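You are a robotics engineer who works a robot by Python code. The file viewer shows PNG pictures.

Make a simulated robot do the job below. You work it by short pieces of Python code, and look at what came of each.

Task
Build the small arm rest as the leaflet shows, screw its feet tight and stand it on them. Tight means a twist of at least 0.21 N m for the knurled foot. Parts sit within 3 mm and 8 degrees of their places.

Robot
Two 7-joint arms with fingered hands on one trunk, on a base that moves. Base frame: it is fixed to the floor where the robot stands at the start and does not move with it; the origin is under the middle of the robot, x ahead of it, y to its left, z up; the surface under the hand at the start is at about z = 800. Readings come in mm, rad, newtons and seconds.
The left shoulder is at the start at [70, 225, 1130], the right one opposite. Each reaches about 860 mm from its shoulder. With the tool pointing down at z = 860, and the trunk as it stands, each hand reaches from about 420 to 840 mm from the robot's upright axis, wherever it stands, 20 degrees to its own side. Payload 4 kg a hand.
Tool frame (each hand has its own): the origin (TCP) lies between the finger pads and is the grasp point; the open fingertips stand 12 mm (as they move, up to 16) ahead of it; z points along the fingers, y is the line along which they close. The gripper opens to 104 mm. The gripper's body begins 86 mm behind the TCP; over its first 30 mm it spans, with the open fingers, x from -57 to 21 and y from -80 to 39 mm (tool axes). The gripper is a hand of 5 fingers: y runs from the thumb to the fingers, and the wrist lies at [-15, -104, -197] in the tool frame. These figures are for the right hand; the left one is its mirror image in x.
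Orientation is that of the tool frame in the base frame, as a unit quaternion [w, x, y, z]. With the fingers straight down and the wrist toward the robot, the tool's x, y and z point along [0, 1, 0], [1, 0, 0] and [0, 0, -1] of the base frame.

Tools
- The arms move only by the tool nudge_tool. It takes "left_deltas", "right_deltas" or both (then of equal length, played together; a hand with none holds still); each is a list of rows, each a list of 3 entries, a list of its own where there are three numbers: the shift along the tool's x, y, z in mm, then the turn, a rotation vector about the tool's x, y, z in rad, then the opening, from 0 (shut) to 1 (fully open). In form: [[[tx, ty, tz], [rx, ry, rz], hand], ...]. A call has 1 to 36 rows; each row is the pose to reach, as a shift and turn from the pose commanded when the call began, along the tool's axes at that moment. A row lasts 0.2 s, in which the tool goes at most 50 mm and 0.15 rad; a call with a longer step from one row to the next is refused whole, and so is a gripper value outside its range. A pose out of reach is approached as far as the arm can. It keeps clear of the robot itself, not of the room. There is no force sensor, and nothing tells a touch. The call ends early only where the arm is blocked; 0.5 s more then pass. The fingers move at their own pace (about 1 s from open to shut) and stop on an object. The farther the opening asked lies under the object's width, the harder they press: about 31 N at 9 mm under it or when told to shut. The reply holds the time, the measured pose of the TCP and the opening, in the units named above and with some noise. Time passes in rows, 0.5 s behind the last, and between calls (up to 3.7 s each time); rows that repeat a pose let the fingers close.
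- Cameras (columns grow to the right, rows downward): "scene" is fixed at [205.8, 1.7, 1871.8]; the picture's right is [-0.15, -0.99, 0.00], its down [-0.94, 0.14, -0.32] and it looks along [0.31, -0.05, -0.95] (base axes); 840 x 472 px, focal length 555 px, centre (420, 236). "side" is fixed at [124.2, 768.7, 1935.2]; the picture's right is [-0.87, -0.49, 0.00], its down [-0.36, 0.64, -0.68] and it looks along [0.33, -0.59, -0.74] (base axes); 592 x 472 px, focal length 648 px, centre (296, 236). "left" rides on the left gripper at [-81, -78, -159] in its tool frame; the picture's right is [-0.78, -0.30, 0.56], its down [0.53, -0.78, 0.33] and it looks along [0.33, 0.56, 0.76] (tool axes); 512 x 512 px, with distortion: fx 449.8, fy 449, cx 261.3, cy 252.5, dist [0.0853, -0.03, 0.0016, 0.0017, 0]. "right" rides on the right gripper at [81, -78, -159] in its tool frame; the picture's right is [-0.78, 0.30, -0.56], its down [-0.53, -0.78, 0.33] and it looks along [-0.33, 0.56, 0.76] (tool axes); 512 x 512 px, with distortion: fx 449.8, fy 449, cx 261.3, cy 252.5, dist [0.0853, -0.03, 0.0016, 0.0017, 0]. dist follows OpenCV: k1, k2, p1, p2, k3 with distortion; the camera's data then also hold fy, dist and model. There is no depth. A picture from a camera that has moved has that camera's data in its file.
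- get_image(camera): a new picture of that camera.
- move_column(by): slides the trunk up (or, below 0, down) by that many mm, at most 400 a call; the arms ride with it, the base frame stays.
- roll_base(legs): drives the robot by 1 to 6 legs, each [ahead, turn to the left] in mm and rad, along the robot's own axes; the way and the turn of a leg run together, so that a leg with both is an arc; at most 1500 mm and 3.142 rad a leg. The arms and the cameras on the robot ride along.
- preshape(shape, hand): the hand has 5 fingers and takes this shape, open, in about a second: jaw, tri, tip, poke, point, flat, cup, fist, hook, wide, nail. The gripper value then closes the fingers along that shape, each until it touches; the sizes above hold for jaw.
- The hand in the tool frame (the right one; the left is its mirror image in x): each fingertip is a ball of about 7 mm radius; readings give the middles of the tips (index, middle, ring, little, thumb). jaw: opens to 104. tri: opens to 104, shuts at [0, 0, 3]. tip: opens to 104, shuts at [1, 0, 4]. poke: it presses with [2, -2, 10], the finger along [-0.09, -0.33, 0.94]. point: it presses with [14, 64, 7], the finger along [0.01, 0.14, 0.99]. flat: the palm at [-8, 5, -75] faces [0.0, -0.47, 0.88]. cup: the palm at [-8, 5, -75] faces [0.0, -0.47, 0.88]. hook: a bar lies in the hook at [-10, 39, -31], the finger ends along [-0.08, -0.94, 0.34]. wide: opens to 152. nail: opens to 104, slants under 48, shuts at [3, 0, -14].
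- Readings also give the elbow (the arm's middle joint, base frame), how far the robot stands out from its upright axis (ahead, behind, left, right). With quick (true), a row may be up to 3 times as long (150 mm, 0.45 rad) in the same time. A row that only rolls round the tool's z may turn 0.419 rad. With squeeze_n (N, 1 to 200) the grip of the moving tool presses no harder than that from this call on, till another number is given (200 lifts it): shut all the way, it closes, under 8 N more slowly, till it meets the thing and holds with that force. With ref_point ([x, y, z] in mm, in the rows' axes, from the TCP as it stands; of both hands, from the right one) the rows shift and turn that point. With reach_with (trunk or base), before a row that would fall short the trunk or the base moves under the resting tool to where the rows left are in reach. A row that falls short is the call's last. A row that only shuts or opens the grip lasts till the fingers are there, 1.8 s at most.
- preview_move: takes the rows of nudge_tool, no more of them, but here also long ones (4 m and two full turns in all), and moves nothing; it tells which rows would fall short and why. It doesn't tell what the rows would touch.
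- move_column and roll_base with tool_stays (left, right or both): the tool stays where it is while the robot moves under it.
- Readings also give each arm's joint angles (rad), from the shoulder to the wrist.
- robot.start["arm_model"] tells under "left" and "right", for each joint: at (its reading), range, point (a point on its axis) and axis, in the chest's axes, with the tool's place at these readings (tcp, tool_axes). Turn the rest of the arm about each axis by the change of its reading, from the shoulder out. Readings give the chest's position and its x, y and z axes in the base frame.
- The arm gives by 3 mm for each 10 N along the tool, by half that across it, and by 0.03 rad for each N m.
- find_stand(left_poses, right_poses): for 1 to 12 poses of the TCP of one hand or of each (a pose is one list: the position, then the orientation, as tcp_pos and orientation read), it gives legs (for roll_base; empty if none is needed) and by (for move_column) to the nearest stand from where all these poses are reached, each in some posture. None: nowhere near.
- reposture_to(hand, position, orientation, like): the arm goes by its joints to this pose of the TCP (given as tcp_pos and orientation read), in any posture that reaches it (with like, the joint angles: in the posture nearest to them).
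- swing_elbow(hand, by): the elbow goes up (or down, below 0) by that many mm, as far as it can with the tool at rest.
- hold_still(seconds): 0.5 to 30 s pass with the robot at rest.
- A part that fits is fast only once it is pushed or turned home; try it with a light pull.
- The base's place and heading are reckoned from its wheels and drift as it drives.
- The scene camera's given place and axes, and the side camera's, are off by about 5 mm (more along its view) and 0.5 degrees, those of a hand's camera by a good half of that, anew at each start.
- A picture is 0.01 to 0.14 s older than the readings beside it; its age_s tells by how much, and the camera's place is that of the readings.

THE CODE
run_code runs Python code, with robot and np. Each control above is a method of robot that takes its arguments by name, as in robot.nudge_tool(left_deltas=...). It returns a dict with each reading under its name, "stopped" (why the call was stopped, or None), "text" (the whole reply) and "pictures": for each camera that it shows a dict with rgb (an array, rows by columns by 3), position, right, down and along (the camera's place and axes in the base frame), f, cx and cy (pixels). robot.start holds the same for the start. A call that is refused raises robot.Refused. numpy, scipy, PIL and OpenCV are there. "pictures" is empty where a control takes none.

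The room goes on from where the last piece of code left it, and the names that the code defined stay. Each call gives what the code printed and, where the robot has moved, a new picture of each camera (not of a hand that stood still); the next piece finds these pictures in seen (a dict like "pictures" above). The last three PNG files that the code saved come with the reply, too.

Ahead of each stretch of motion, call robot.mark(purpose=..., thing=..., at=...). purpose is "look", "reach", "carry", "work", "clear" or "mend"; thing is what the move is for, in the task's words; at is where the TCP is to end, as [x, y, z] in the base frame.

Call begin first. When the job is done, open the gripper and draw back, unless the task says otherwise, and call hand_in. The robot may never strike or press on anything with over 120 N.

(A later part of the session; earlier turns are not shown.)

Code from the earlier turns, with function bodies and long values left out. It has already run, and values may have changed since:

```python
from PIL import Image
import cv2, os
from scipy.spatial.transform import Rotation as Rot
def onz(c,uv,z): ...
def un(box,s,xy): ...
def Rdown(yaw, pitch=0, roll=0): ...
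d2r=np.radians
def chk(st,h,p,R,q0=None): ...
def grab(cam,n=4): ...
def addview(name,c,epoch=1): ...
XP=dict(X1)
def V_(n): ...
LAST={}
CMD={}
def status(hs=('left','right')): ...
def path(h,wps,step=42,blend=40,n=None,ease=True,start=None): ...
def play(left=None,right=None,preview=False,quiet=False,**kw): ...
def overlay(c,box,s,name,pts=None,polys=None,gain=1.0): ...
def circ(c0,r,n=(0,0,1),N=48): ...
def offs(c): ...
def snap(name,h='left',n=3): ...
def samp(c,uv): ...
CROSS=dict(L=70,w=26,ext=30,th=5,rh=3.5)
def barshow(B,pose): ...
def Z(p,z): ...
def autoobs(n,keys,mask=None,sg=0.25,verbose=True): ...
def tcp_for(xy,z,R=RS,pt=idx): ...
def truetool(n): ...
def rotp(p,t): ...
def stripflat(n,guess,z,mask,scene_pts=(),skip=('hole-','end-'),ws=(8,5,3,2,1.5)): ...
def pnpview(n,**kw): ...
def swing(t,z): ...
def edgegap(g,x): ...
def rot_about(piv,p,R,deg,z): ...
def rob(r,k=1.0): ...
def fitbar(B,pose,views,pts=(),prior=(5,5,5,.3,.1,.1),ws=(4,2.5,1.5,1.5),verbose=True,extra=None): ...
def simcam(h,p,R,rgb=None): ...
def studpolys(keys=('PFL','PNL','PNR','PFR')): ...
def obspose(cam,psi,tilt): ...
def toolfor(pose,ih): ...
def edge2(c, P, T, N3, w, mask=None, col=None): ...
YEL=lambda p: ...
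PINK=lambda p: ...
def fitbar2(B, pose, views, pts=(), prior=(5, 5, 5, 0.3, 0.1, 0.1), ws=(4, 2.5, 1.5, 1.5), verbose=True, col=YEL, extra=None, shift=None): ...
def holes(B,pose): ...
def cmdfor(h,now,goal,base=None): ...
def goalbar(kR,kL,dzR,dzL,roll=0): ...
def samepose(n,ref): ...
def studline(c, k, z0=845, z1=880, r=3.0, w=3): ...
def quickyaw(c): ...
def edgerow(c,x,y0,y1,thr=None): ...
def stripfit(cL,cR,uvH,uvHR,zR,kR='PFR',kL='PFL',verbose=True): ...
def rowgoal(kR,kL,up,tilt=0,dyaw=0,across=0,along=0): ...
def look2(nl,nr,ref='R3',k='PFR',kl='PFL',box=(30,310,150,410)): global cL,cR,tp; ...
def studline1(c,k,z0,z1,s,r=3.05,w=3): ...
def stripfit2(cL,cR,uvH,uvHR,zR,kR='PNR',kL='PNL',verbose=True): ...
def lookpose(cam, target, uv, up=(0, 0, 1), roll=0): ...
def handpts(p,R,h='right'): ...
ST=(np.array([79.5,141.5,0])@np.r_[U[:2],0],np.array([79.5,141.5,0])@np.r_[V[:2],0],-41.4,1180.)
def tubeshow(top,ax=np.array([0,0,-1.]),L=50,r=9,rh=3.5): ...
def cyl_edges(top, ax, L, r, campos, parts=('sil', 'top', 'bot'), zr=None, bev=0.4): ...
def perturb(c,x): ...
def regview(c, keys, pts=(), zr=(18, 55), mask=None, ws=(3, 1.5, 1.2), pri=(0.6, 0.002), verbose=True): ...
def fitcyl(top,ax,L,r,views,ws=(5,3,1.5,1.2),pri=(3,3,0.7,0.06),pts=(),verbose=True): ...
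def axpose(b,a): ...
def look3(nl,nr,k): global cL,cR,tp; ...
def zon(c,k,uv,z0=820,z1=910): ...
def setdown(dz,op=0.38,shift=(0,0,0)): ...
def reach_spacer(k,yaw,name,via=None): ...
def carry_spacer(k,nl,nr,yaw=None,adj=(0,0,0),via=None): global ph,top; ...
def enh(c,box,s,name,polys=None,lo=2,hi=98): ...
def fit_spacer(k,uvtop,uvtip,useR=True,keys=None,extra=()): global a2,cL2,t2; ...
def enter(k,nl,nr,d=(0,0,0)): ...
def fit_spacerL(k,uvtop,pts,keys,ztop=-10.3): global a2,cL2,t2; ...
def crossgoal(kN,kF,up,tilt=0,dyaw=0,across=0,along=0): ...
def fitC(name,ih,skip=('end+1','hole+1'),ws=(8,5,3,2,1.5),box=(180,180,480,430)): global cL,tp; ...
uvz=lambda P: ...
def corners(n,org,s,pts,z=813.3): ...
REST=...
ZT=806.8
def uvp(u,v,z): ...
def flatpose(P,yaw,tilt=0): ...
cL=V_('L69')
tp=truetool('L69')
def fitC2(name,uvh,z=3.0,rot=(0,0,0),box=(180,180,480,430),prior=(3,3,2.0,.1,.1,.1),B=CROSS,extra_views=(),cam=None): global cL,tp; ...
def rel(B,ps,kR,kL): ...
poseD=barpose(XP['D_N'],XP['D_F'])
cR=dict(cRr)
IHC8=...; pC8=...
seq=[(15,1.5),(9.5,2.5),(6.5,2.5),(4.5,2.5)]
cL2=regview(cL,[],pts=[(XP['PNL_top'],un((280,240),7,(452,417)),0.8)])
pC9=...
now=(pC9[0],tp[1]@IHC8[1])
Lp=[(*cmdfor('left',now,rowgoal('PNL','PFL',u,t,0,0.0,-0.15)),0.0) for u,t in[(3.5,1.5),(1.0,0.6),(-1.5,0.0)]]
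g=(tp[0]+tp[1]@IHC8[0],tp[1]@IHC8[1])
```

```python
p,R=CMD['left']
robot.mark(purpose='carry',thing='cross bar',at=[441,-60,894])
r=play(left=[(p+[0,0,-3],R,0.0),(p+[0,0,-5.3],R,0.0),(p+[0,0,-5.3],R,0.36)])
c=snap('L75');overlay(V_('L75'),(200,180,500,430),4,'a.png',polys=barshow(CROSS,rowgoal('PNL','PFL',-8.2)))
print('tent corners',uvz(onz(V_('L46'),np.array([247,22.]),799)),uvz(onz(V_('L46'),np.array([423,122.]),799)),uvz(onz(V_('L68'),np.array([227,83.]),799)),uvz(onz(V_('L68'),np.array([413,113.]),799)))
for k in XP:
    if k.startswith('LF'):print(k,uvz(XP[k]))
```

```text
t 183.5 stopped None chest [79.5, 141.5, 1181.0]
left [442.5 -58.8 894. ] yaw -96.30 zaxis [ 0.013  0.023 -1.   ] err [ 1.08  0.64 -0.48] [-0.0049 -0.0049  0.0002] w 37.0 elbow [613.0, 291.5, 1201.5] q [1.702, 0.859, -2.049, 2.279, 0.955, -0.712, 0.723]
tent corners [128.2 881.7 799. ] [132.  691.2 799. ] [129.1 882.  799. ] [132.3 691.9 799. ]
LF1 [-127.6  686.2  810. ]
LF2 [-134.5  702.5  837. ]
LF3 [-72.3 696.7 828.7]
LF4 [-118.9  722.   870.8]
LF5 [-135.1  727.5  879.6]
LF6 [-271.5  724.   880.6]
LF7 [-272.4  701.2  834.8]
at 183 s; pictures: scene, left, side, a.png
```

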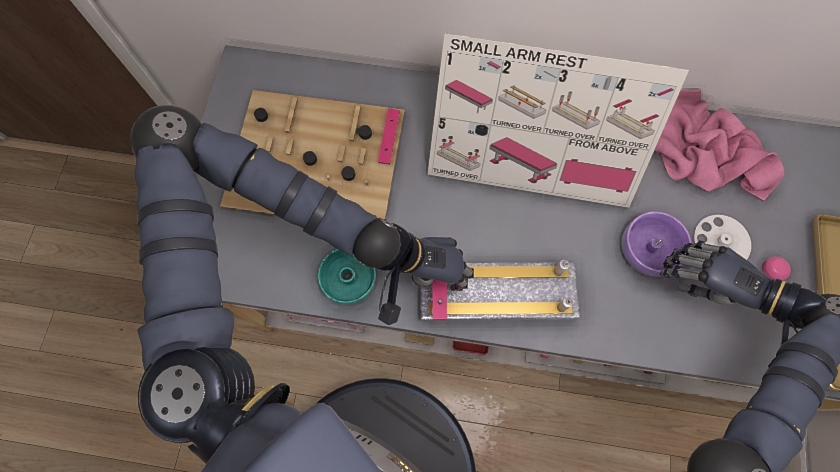

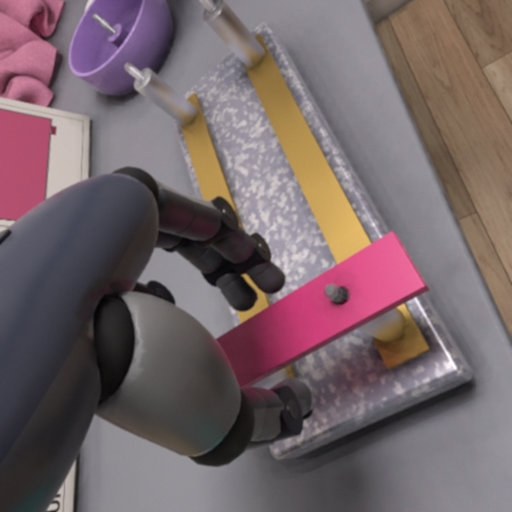

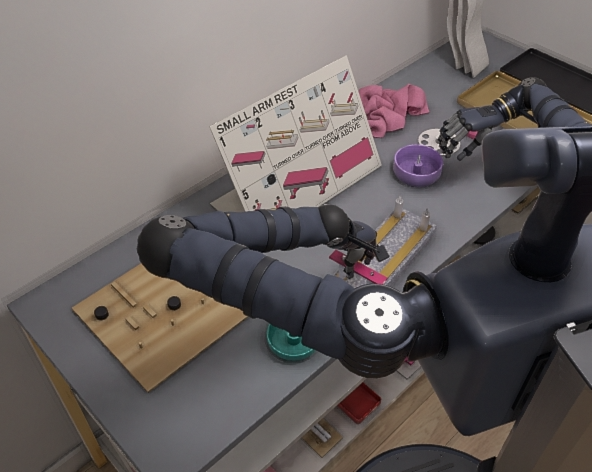

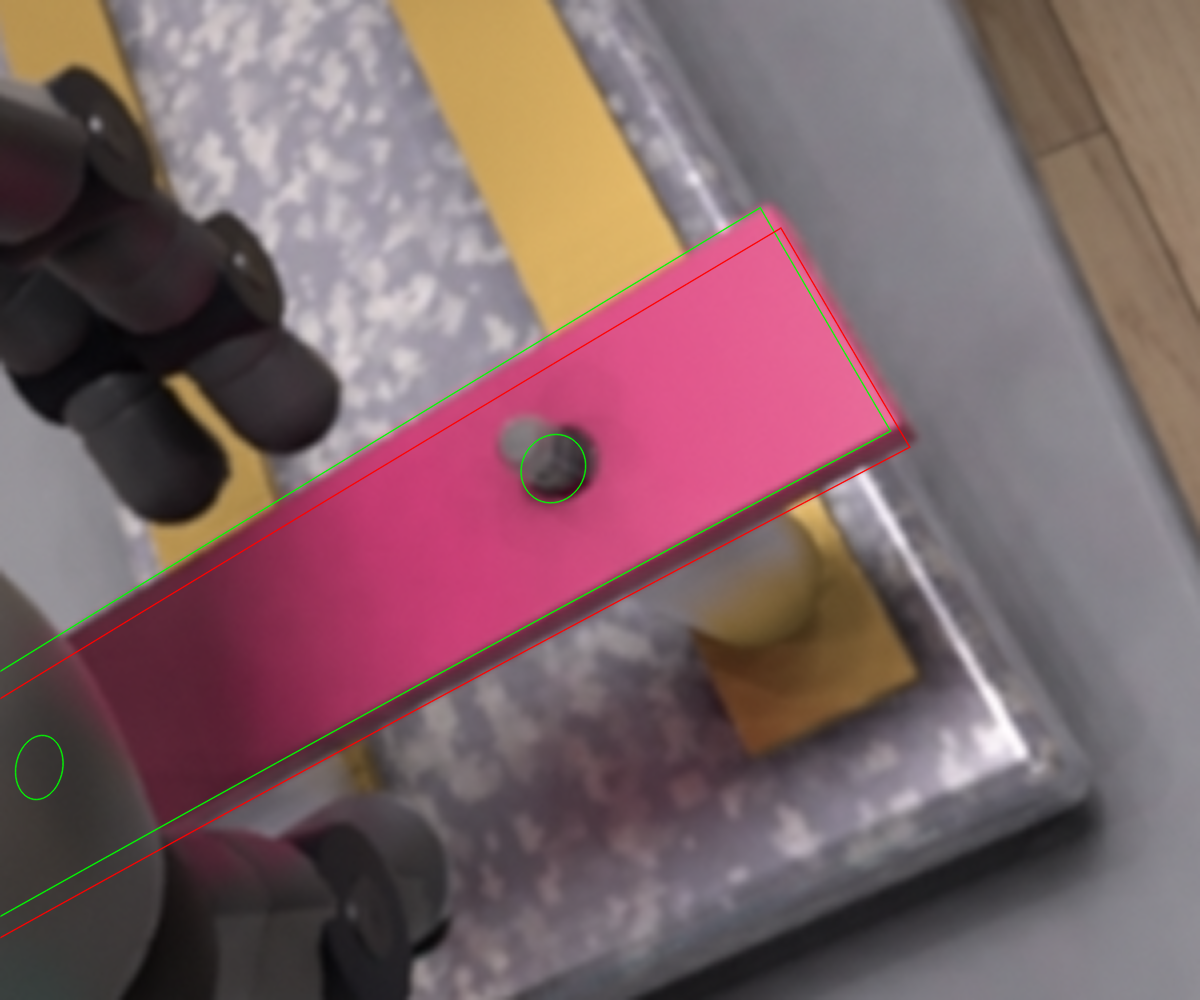

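```python
import inspect,time
sc=grab('scene',4);sd=grab('side',4);lf=grab('left',2);rt=grab('right',2)
def up(c,s): return cv2.resize(np.clip(c['rgb'],0,255).astype(np.uint8),None,fx=s,fy=s,interpolation=cv2.INTER_CUBIC)
Image.fromarray(up(sc,2)).save('a.png');Image.fromarray(up(sd,2)).save('b.png');Image.fromarray(np.hstack([up(lf,1.5),up(rt,1.5)])).save('c.png')
status()
print(LAST['left_fingertips'])
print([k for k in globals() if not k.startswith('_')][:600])
```

```text
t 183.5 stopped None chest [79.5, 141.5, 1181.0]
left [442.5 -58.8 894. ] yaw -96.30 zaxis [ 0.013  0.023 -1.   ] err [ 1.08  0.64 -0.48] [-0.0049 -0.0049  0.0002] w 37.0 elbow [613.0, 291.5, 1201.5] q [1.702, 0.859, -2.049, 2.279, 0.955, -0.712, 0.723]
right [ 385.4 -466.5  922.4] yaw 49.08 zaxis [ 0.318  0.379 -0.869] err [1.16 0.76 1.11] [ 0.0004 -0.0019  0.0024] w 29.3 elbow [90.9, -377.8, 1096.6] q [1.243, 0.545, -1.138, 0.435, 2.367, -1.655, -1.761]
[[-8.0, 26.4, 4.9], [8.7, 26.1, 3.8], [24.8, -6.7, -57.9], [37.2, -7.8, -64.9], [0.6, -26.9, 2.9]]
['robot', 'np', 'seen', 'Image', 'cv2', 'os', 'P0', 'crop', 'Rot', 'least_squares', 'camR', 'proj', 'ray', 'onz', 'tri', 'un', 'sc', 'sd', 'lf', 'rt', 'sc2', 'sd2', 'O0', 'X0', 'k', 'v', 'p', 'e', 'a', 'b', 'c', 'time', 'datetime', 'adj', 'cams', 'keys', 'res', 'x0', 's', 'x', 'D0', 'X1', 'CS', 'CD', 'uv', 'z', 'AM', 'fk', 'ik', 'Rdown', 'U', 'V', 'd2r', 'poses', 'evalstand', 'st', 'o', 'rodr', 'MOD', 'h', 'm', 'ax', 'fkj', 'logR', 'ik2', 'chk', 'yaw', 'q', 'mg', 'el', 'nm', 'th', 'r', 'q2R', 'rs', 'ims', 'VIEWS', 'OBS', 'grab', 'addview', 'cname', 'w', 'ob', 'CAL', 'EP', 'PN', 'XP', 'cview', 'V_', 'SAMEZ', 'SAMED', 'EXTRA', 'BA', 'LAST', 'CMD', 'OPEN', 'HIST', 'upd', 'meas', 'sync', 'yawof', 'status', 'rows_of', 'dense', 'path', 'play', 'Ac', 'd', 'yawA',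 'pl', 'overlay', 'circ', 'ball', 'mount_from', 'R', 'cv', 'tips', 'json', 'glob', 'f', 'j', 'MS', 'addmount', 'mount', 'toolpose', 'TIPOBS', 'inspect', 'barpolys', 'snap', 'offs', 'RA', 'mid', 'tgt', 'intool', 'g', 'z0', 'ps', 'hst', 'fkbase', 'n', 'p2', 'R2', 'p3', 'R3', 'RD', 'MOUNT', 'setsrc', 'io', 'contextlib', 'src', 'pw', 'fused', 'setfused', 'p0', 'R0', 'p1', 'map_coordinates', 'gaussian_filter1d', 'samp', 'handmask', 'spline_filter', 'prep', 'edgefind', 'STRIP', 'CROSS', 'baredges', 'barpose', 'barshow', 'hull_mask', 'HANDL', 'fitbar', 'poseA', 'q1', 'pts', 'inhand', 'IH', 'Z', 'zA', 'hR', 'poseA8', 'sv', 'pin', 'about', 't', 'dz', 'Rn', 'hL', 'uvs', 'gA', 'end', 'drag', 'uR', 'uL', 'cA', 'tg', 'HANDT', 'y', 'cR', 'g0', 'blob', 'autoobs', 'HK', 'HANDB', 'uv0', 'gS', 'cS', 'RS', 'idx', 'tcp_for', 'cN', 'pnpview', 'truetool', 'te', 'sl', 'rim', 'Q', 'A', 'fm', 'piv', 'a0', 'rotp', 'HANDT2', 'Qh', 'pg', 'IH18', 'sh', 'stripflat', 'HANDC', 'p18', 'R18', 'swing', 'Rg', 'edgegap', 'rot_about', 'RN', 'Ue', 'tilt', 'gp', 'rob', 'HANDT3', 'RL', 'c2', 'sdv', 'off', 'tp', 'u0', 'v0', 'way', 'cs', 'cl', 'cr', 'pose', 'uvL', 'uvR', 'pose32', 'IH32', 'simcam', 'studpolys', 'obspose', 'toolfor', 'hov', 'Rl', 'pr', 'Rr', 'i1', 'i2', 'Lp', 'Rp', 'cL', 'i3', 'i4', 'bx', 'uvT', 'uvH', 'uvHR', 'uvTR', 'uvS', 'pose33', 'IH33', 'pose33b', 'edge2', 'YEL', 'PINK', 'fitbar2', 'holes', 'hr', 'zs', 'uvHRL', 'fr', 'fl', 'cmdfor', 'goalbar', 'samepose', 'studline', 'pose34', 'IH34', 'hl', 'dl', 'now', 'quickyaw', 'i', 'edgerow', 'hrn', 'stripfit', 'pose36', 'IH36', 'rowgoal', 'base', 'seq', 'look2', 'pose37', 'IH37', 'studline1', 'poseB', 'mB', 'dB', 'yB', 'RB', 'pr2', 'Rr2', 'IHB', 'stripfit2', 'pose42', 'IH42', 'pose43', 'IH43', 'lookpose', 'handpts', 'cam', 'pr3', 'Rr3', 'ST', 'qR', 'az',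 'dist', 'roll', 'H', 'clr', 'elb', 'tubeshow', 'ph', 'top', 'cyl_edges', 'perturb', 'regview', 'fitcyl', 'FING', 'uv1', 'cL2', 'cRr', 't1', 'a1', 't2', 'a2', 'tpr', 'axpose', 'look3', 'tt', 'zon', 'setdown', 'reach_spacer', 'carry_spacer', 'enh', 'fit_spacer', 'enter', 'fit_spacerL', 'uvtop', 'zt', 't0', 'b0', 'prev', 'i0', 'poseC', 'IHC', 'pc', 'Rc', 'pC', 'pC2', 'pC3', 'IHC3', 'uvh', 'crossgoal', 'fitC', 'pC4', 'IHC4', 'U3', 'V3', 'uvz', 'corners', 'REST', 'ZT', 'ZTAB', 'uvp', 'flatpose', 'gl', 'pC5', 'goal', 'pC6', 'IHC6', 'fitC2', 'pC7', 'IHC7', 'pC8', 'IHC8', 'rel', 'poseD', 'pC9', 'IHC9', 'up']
at 183 s; pictures: a.png, b.png, c.png
```

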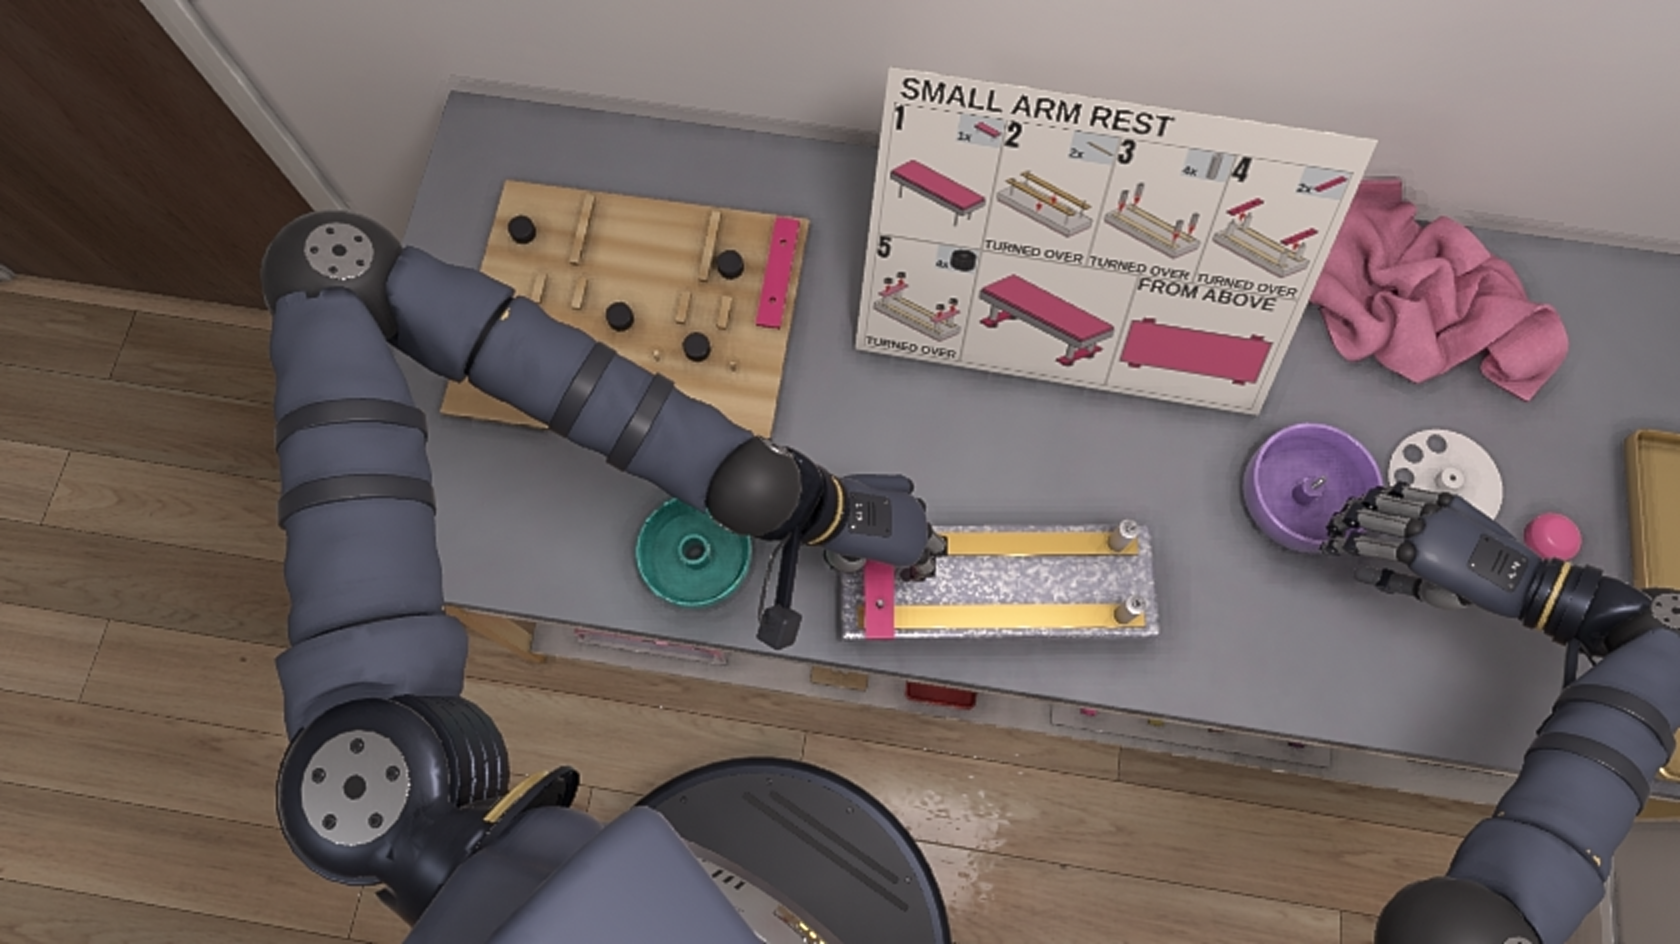

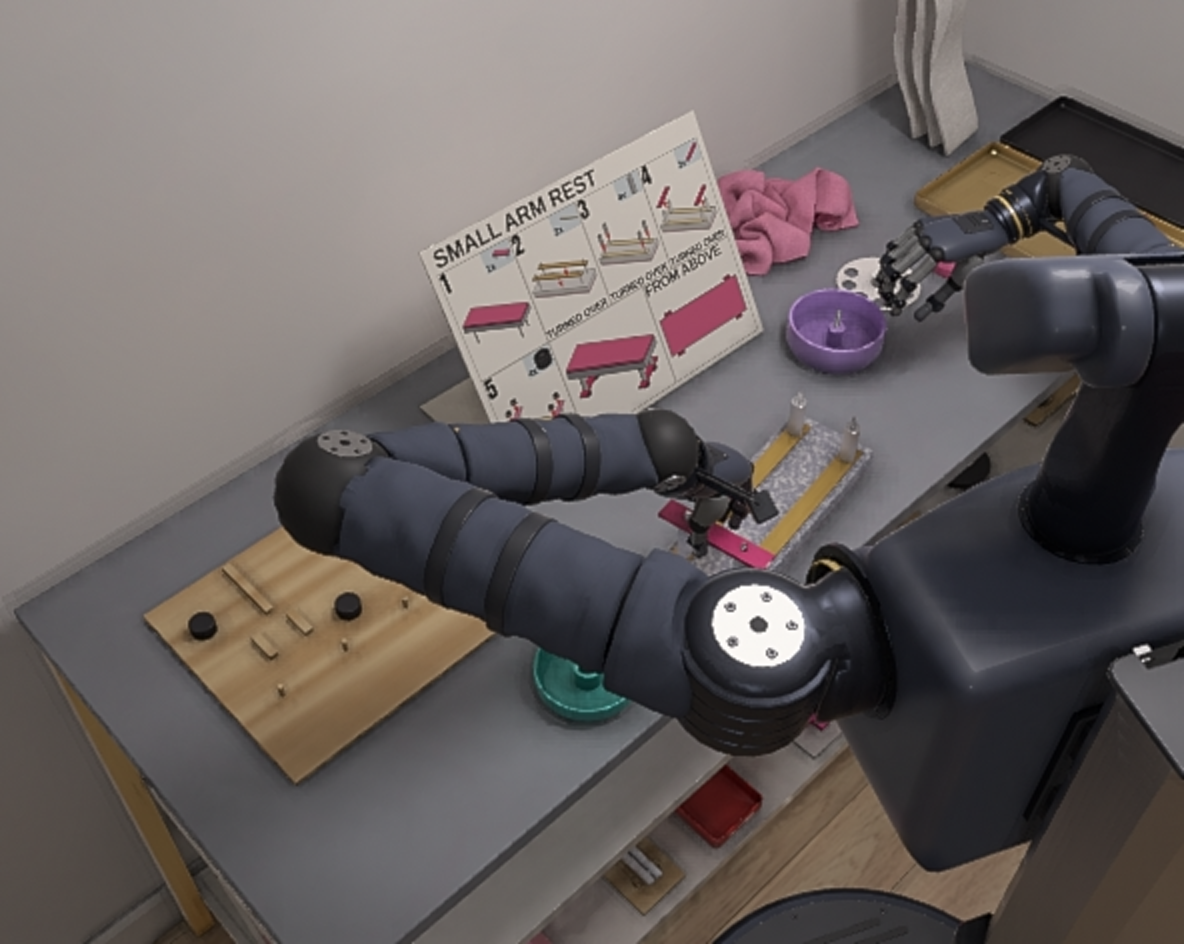

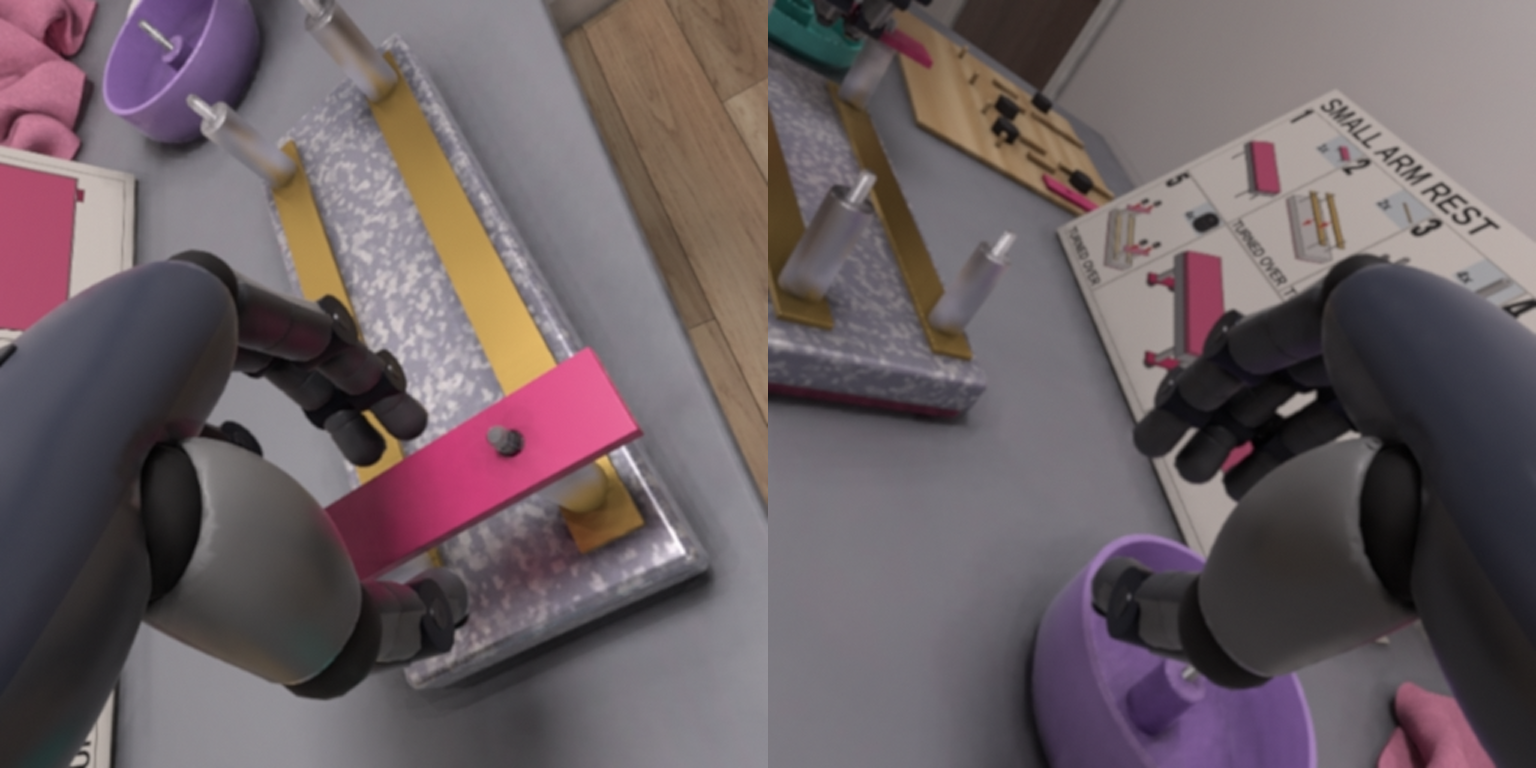

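```python
addview('S9',sc,0);addview('D9',sd,0);cs=V_('S9');cd=V_('D9')
for uv in [(226,46),(330,59),(435,73)]:
    print('table back edge',uvz(onz(cs,uv,798.5)))
for uv in [(252,91),(403.5,109),(386,217),(221.5,206)]:
    print('tray',uvz(onz(cs,uv,ZT)))
print(poseD,uvz(poseD[0]))
overlay(cs,(330,60,480,200),7,'a.png',polys=barshow(CROSS,poseD))
```

```text
table back edge [639.5 933.1 798.5]
table back edge [397.1 937.1 798.5]
table back edge [156.3 938.9 798.5]
tray [546.5 822.2 806.8]
tray [209.3 831.5 806.8]
tray [201.5 578.6 806.8]
tray [538.3 547.8 806.8]
(array([793.93,  -4.61, 812.51]), array([[ 0.96, -0.28, -0.  ],
       [-0.28, -0.96,  0.  ],
       [-0.  , -0.  , -1.  ]])) [228.2 760.3 812.5]
at 183 s; pictures: a.png
```

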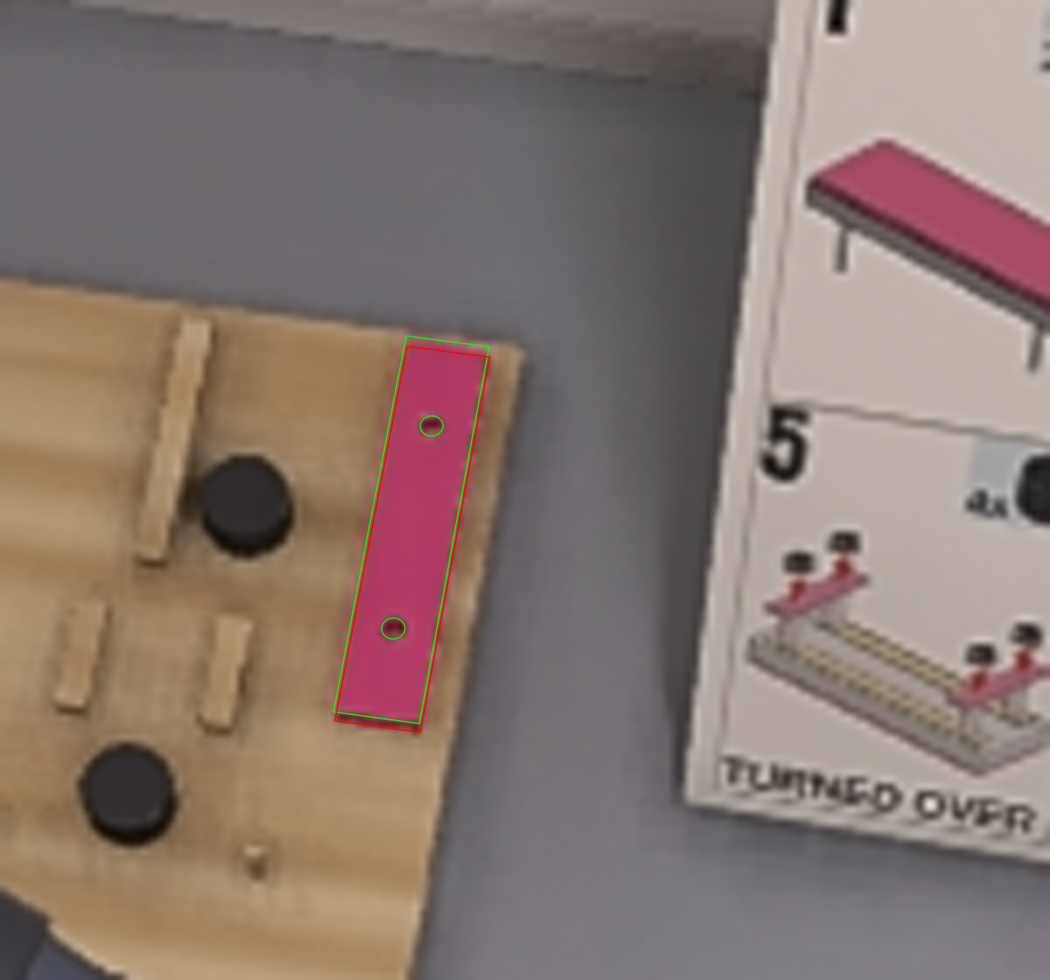

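```python
RD0=Rdown(d2r(-106.3))
pG=poseD[0]+15*poseD[1][:,0]
print(uvz(pG))
p0,R0=CMD['left']
wps=[(p0+[0,0,45],None,0.36),(np.array([560,-18,935.]),Rdown(d2r(-101)),0.36),(uvp(229,670,890),RD0,0.36),(Z(pG,848),RD0,0.36)]
ps=path('left',wps,step=44,blend=30)
play(left=ps,preview=True)
q=np.array(LAST['left_joint angles'])
for P,yw,rl in [(Z(pG,848),-106.3,0),(Z(pG,821),-106.3,0),(uvp(224,785,821),-70,0),(uvp(221,789,821),-32,0),(uvp(202,789,821),-32,0),(uvp(187,785,811),-32,5.4),(uvp(187,785,811),-32,-5.4)]:
    R=Rdown(d2r(yw),0,d2r(rl));e,q,mg,el=chk(ST,'left',P,R,q);print(yw,rl,np.round(e,2),q,np.round(mg,2),el,'z axis uv',uvz(R[:,2]*100))
```

```text
[228.4 775.3 812.5]
12 rows: every row is in reach
left fingertips at the last pose, as now bent (base frame): [[794.0, -33.0, 844.0], [809.0, -37.0, 844.0], [835.0, -10.0, 906.0], [846.0, -14.0, 912.0], [816.0, 16.0, 845.0]]
-106.3 0 0.0 [ 1.2   0.74 -1.23  0.72  1.97 -1.22 -1.35] [1.76 1.15 1.33 0.68 0.9  0.78 1.66] [ 600.06  262.07 1094.79] z axis uv [   0.    0. -100.]
-106.3 0 0.0 [ 1.11  0.69 -1.04  0.65  1.83 -1.25 -1.39] [1.85 1.09 1.52 0.61 1.04 0.75 1.61] [ 592.52  249.56 1071.32] z axis uv [   0.    0. -100.]
-70 0 0.0 [ 1.02  0.87 -1.11  1.1   1.52 -0.83 -0.45] [1.95 1.27 1.45 1.06 1.34 1.18 2.55] [ 587.75  313.88 1068.26] z axis uv [   0.    0. -100.]
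-32 0 0.0 [ 1.05  0.88 -1.24  1.31  0.85 -0.89  0.75] [1.92 1.28 1.32 1.2  2.01 1.12 2.25] [ 589.58  315.09 1074.  ] z axis uv [   0.    0. -100.]
-32 0 0.0 [ 1.05  0.84 -1.22  1.3   0.82 -0.92  0.76] [1.92 1.24 1.34 1.22 2.04 1.09 2.24] [ 589.6   301.06 1068.38] z axis uv [   0.    0. -100.]
-32 5.4 0.0 [ 1.05  0.77 -1.24  1.29  0.7  -0.99  0.81] [1.92 1.17 1.32 1.22 2.16 1.01 2.19] [ 588.48  280.1  1060.57] z axis uv [  9.1   2.4 -99.6]
-32 -5.4 0.0 [ 0.99  0.82 -1.16  1.27  0.86 -0.86  0.75] [1.97 1.22 1.4  1.24 2.   1.15 2.25] [ 585.19  300.23 1056.6 ] z axis uv [ -9.1  -2.4 -99.6]
at 183 s; pictures: scene, side
```

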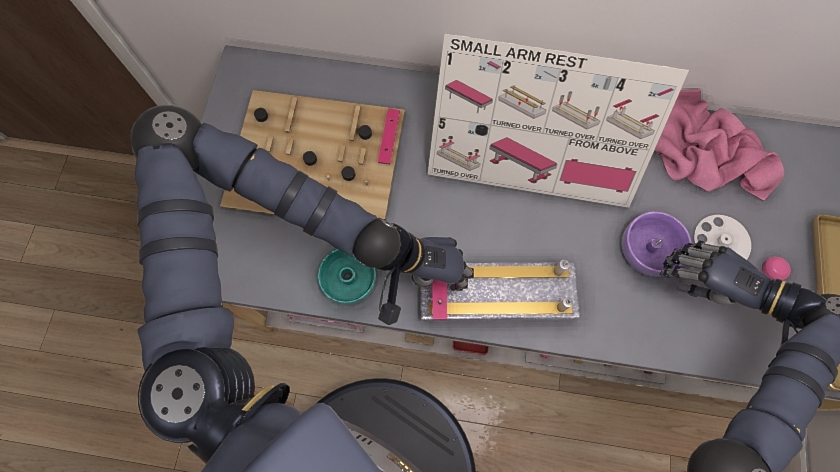

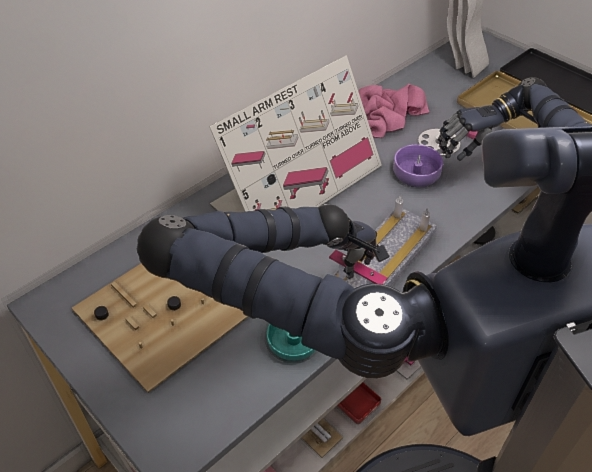

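```python
robot.mark(purpose='clear',thing='cross bar',at=(p0+[0,0,45]).tolist())
k=2
print([np.round(p[0],1) for p in ps[:4]])
robot.mark(purpose='reach',thing='cross bar',at=Z(pG,821).tolist())
r=play(left=ps)
c=snap('L76');offs(c);cL=V_('L76')
overlay(cL,(0,0,512,512),2,'a.png',polys=barshow(CROSS,poseD))
```

```text
[array([441.4, -59.4, 916.6]), array([466.8, -50.6, 938.5]), array([504.8, -37.3, 937.1]), array([542.7, -24.1, 935.4])]
t 187.0 stopped None chest [79.5, 141.6, 1181.4]
left [808.5 -10.7 849.5] yaw -106.33 zaxis [ 0. -0. -1.] err [ 0.18 -1.88  1.5 ] [ 0.      0.     -0.0004] w 37.0 elbow [609.3, 254.7, 1133.8] q [1.408, 0.75, -1.791, 0.719, 2.417, -1.093, -1.443]
campose [807.68 -10.46 848.35] yaw -106.32 minus cmd [-0.64 -1.64  0.35] [ 0.0031  0.0001 -0.0003]
at 187 s; pictures: scene, left, side, a.png
```

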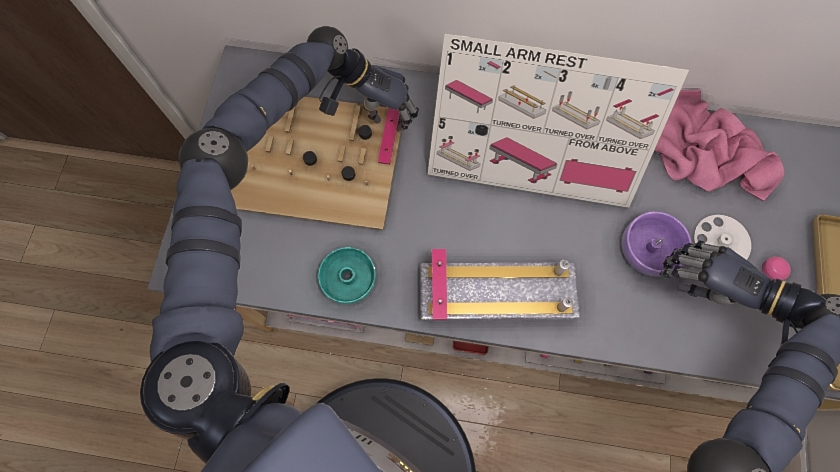

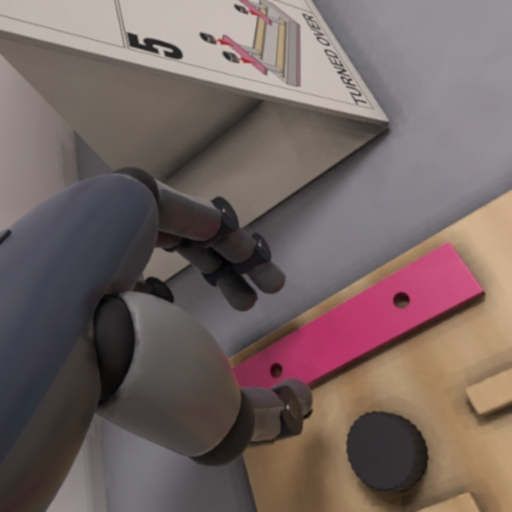

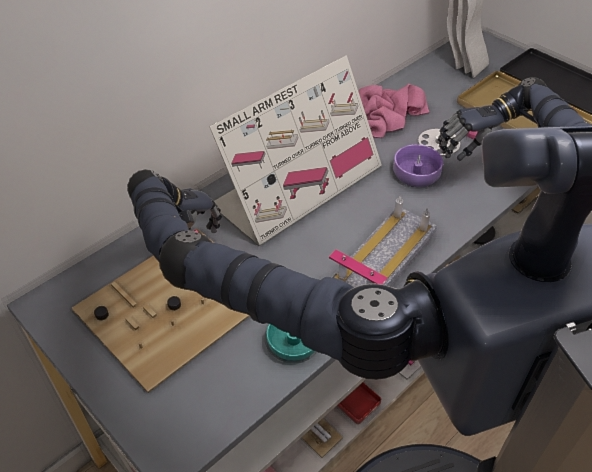

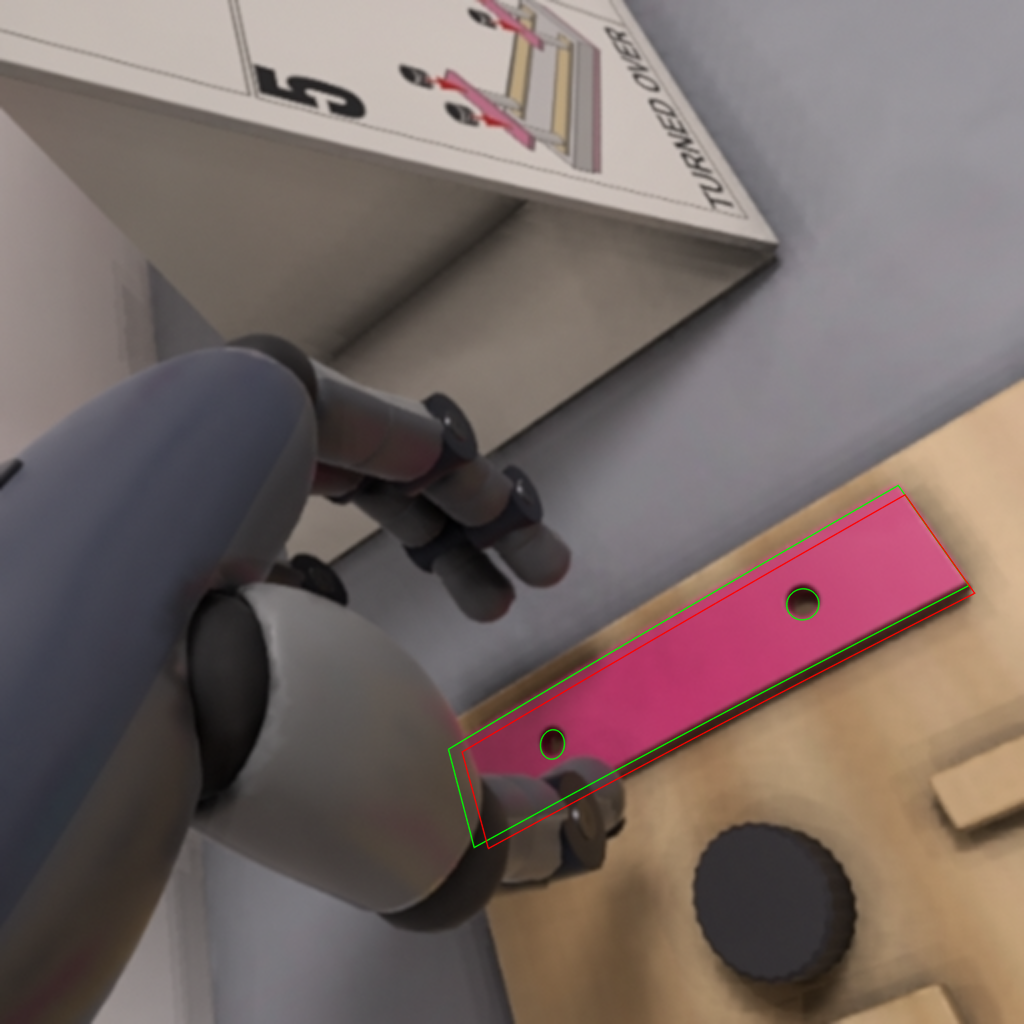

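```python
for nm,uv,z in [('leaf foot',(388,127),798.5),('leaf edge',(300,191),798.5),('leaf edge',(245,230),798.5),('tray edge',(511,191),ZT),('tray edge',(400,256),ZT),('tray edge',(300,314),ZT),('rest corner',(466,390),813.3),('rest corner',(476,413),813.3),('rest corner',(468,492),813.3),('F4',(386,450),823)]:
    print(nm,uvz(onz(cL,uv,z)))
print(REST)
def slidepose(s):
    S=[0,.3,.63,1];th=np.interp(s,S,[0.7,15,45,78]);u=np.interp(s,S,[228.2,220,206,185]);v=np.interp(s,S,[760.3,715,689,674])
    return u,v,th
im=np.full((900,900,3),255,np.uint8)
def px(u,v): return (int((320-u)*4),int((840-v)*4))
def poly(P,col): cv2.polylines(im,[np.array([px(*p) for p in P],np.int32)],True,col,1,cv2.LINE_AA)
poly([(209,831),(201.5,578),(546,548),(546,822)],(150,100,0));poly([(132,691),(128,882),(-290,882),(-290,691)],(0,0,0));poly([(268,683),(280,683),(280,719),(268,719)],(150,100,0))
for u,v,r_ in[(279,756,14),(295,657,14),(254,642,3)]: cv2.circle(im,px(u,v),r_*4,(0,0,0),1)
for s in np.linspace(0,1,11):
    u,v,th=slidepose(s);a=np.array([np.sin(d2r(th)),np.cos(d2r(th))]);y=np.array([-a[1],a[0]]);c_=np.array([u,v])
    poly([c_+i*65*a+j*13*y for i,j in[(1,1),(1,-1),(-1,-1),(-1,1)]],(255,0,120));t=c_+15*a
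    cv2.circle(im,px(*(t-21*y)),38,(0,0,255),1);cv2.circle(im,px(*(t+64*y-12*a)),48,(0,160,0),1)
Image.fromarray(im).save('a.png')
```

```text
leaf foot [129.9 688.8 798.5]
leaf edge [131.  749.1 798.5]
leaf edge [131.2 792.4 798.5]
tray edge [204.9 664.2 806.8]
tray edge [205.4 716.6 806.8]
tray edge [205.4 774.6 806.8]
rest corner [270.  720.  813.3]
rest corner [278.3 721.  813.3]
rest corner [299.7 737.  813.3]
F4 [279.5 755.4 823. ]
{'Lr': [array([874.59,  56.44, 813.3 ]), array([871.49,  47.48, 813.3 ]), array([792.01,  70.75, 813.3 ]), array([795.06,  79.66, 813.3 ])], 'r4': [array([769.69,  55.95, 813.3 ]), array([767.85,  46.58, 813.3 ]), array([734.32,  56.17, 813.3 ]), array([736.71,  65.62, 813.3 ])], 'r3': [array([782.14,  97.92, 813.3 ]), array([780.09,  88.88, 813.3 ]), array([746.48,  98.59, 813.3 ]), array([748.72, 108.06, 813.3 ])], 'r2': [array([814.98, 206.2 , 813.3 ]), array([812.34, 197.34, 813.3 ]), array([778.35, 206.99, 813.3 ]), array([780.67, 216.6 , 813.3 ])], 'r1': [array([826.63, 248.2 , 813.3 ]), array([824.42, 240.13, 813.3 ]), array([790.78, 248.7 , 813.3 ]), array([792.34, 258.59, 813.3 ])]}
at 187 s; pictures: a.png
```

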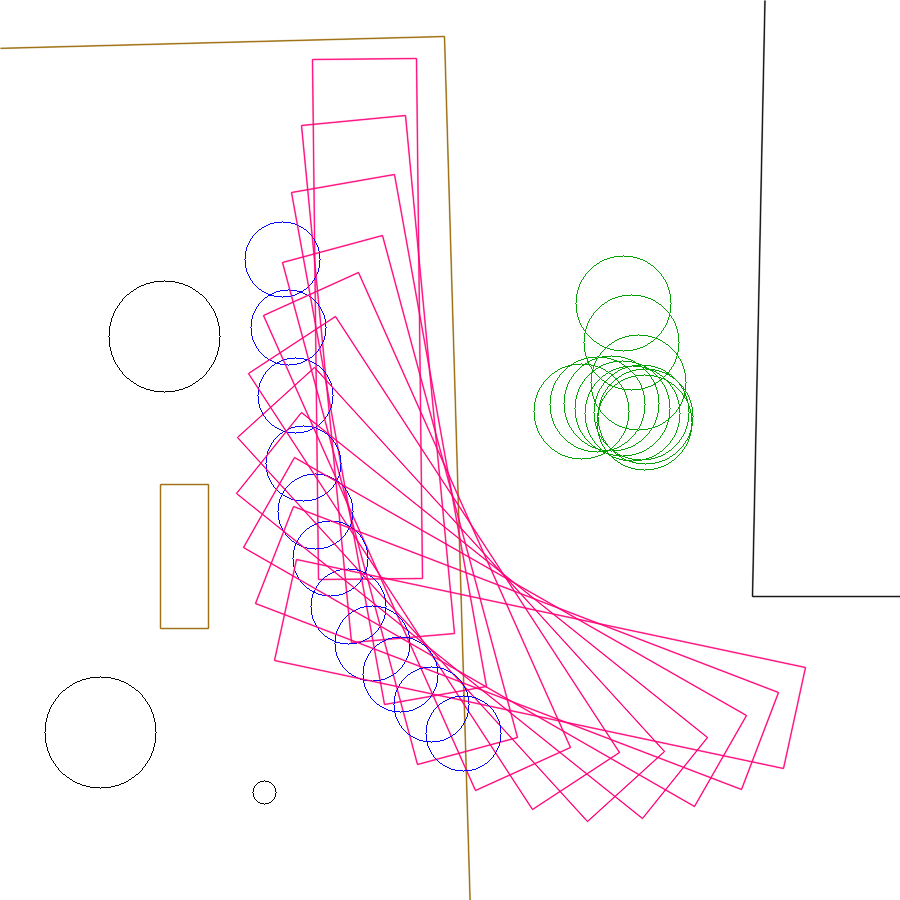

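```python
corr=np.array([0.3,1.5,0]);P=Z(pG,821)+corr
ps=[(Z(P,836),RD0,0.36),(Z(P,825),RD0,0.36),(Z(P,821),RD0,0.35),(Z(P,821),RD0,0.21)]
r=play(left=ps,squeeze_n=4)
c=snap('L77');offs(c);cL=V_('L77');print(LAST['left_fingertips'])
overlay(cL,(180,150,512,480),3,'a.png',polys=barshow(CROSS,poseD))
```

```text
t 189.0 stopped None chest [79.4, 141.5, 1181.4]
left [808.2  -8.5 821. ] yaw -106.33 zaxis [ 0. -0. -1.] err [-0.42 -1.18  0.  ] [ 0.      0.     -0.0004] w 23.4 elbow [604.8, 244.8, 1118.6] q [1.342, 0.712, -1.756, 0.637, 2.428, -1.093, -1.501]
campose [808.57  -8.66 821.01] yaw -106.29 minus cmd [-0.05 -1.34  0.01] [ 0.0016 -0.0001  0.0001]
[[-8.3, 18.3, 3.8], [8.7, 17.4, 2.9], [25.6, -7.4, -59.4], [35.6, -8.6, -64.3], [0.0, -18.0, 2.6]]
at 189 s; pictures: scene, left, side, a.png
```

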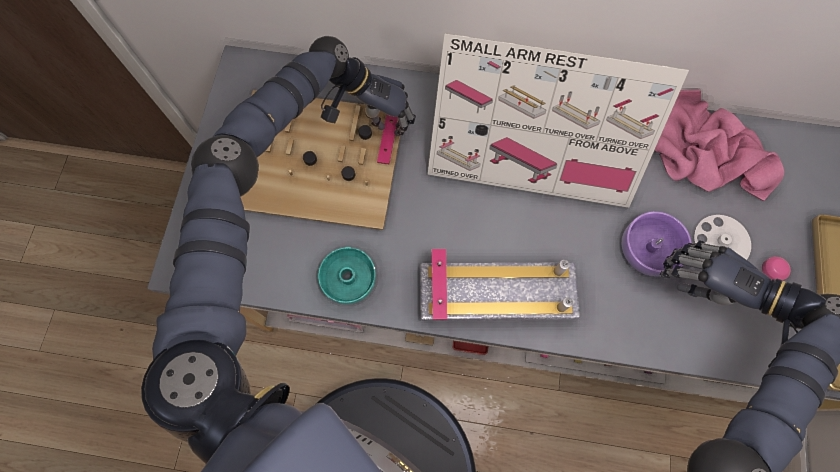

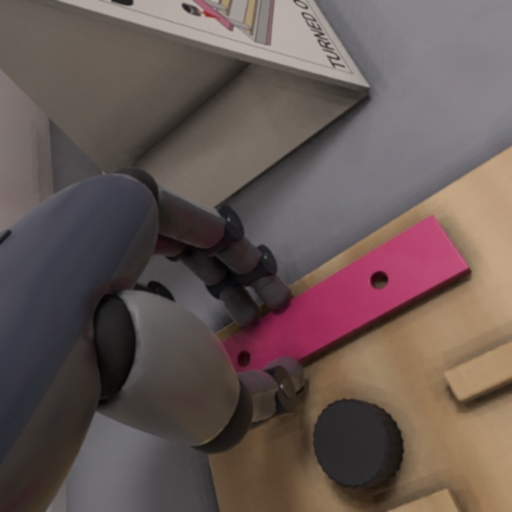

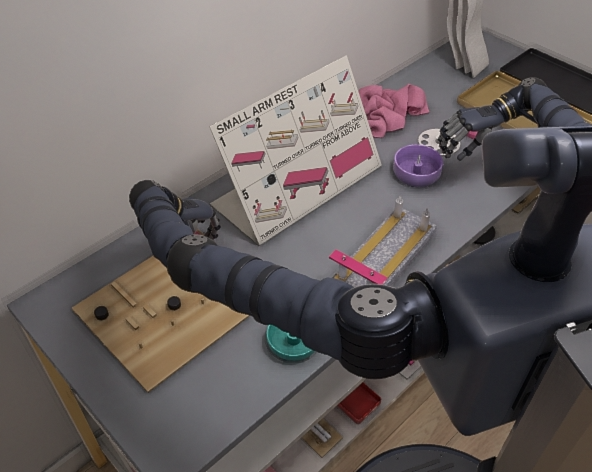

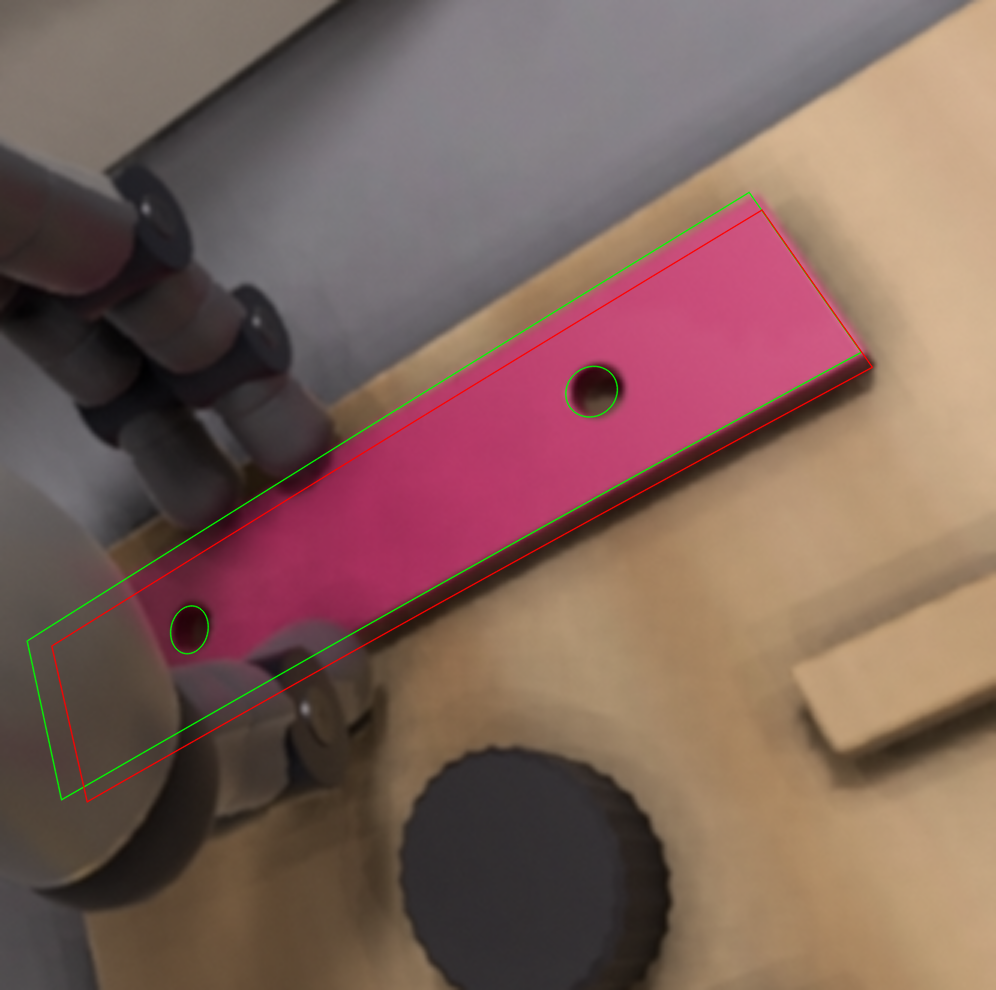

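```python
def slidetool(s,z=821.0):
    u,v,th=slidepose(s);a=np.array([np.sin(d2r(th)),np.cos(d2r(th))])
    return uvp(u+15*a[0],v+15*a[1],z)+corr*(1-0.7*s),Rdown(d2r(-107.0+th))
w=np.ones(14);w[0]=.5;w[-1]=.5;S=np.cumsum(w)/w.sum()
ps=[slidetool(s)+(0.21,) for s in S]
print(slidetool(0)[0]-CMD['left'][0])
r=play(left=ps,preview=True)
if 'every row is in reach' in r['text']:
    robot.mark(purpose='work',thing='cross bar',at=ps[-1][0].tolist())
    r=play(left=ps,squeeze_n=4)
    c=snap('L78');offs(c);cL=V_('L78');print(LAST['left_fingertips'])
    u,v,th=slidepose(1);Rz=Rot.from_euler('z',d2r(77.3)).as_matrix();gD=(uvp(u,v,812.5),Rz@poseD[1])
    overlay(cL,(180,150,512,480),3,'a.png',polys=barshow(CROSS,gD))
```

```text
[-0.22 -0.01  0.  ]
14 rows: every row is in reach
left fingertips at the last pose, as now bent (base frame): [[717.0, -24.0, 817.0], [726.0, -10.0, 818.0], [712.0, 17.0, 880.0], [717.0, 27.0, 886.0], [691.0, 1.0, 818.0]]
t 192.3 stopped None chest [78.8, 141.9, 1182.0]
left [705.   -9.2 820.9] yaw -28.98 zaxis [-0.001 -0.003 -1.   ] err [-0.92 -2.14 -0.1 ] [-0.0027  0.0007  0.0004] w 19.7 elbow [603.8, 332.7, 1159.7] q [1.504, 0.981, -2.002, 1.789, 0.682, -0.904, 1.482]
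campose [705.43  -8.72 821.45] yaw -28.92 minus cmd [-0.49 -1.66  0.45] [-0.0037  0.0015  0.0013]
[[-9.0, 16.3, 4.5], [9.1, 18.6, 3.8], [25.3, -6.0, -58.3], [36.0, -7.6, -63.4], [-0.9, -16.6, 2.7]]
at 192 s; pictures: scene, left, side, a.png
```

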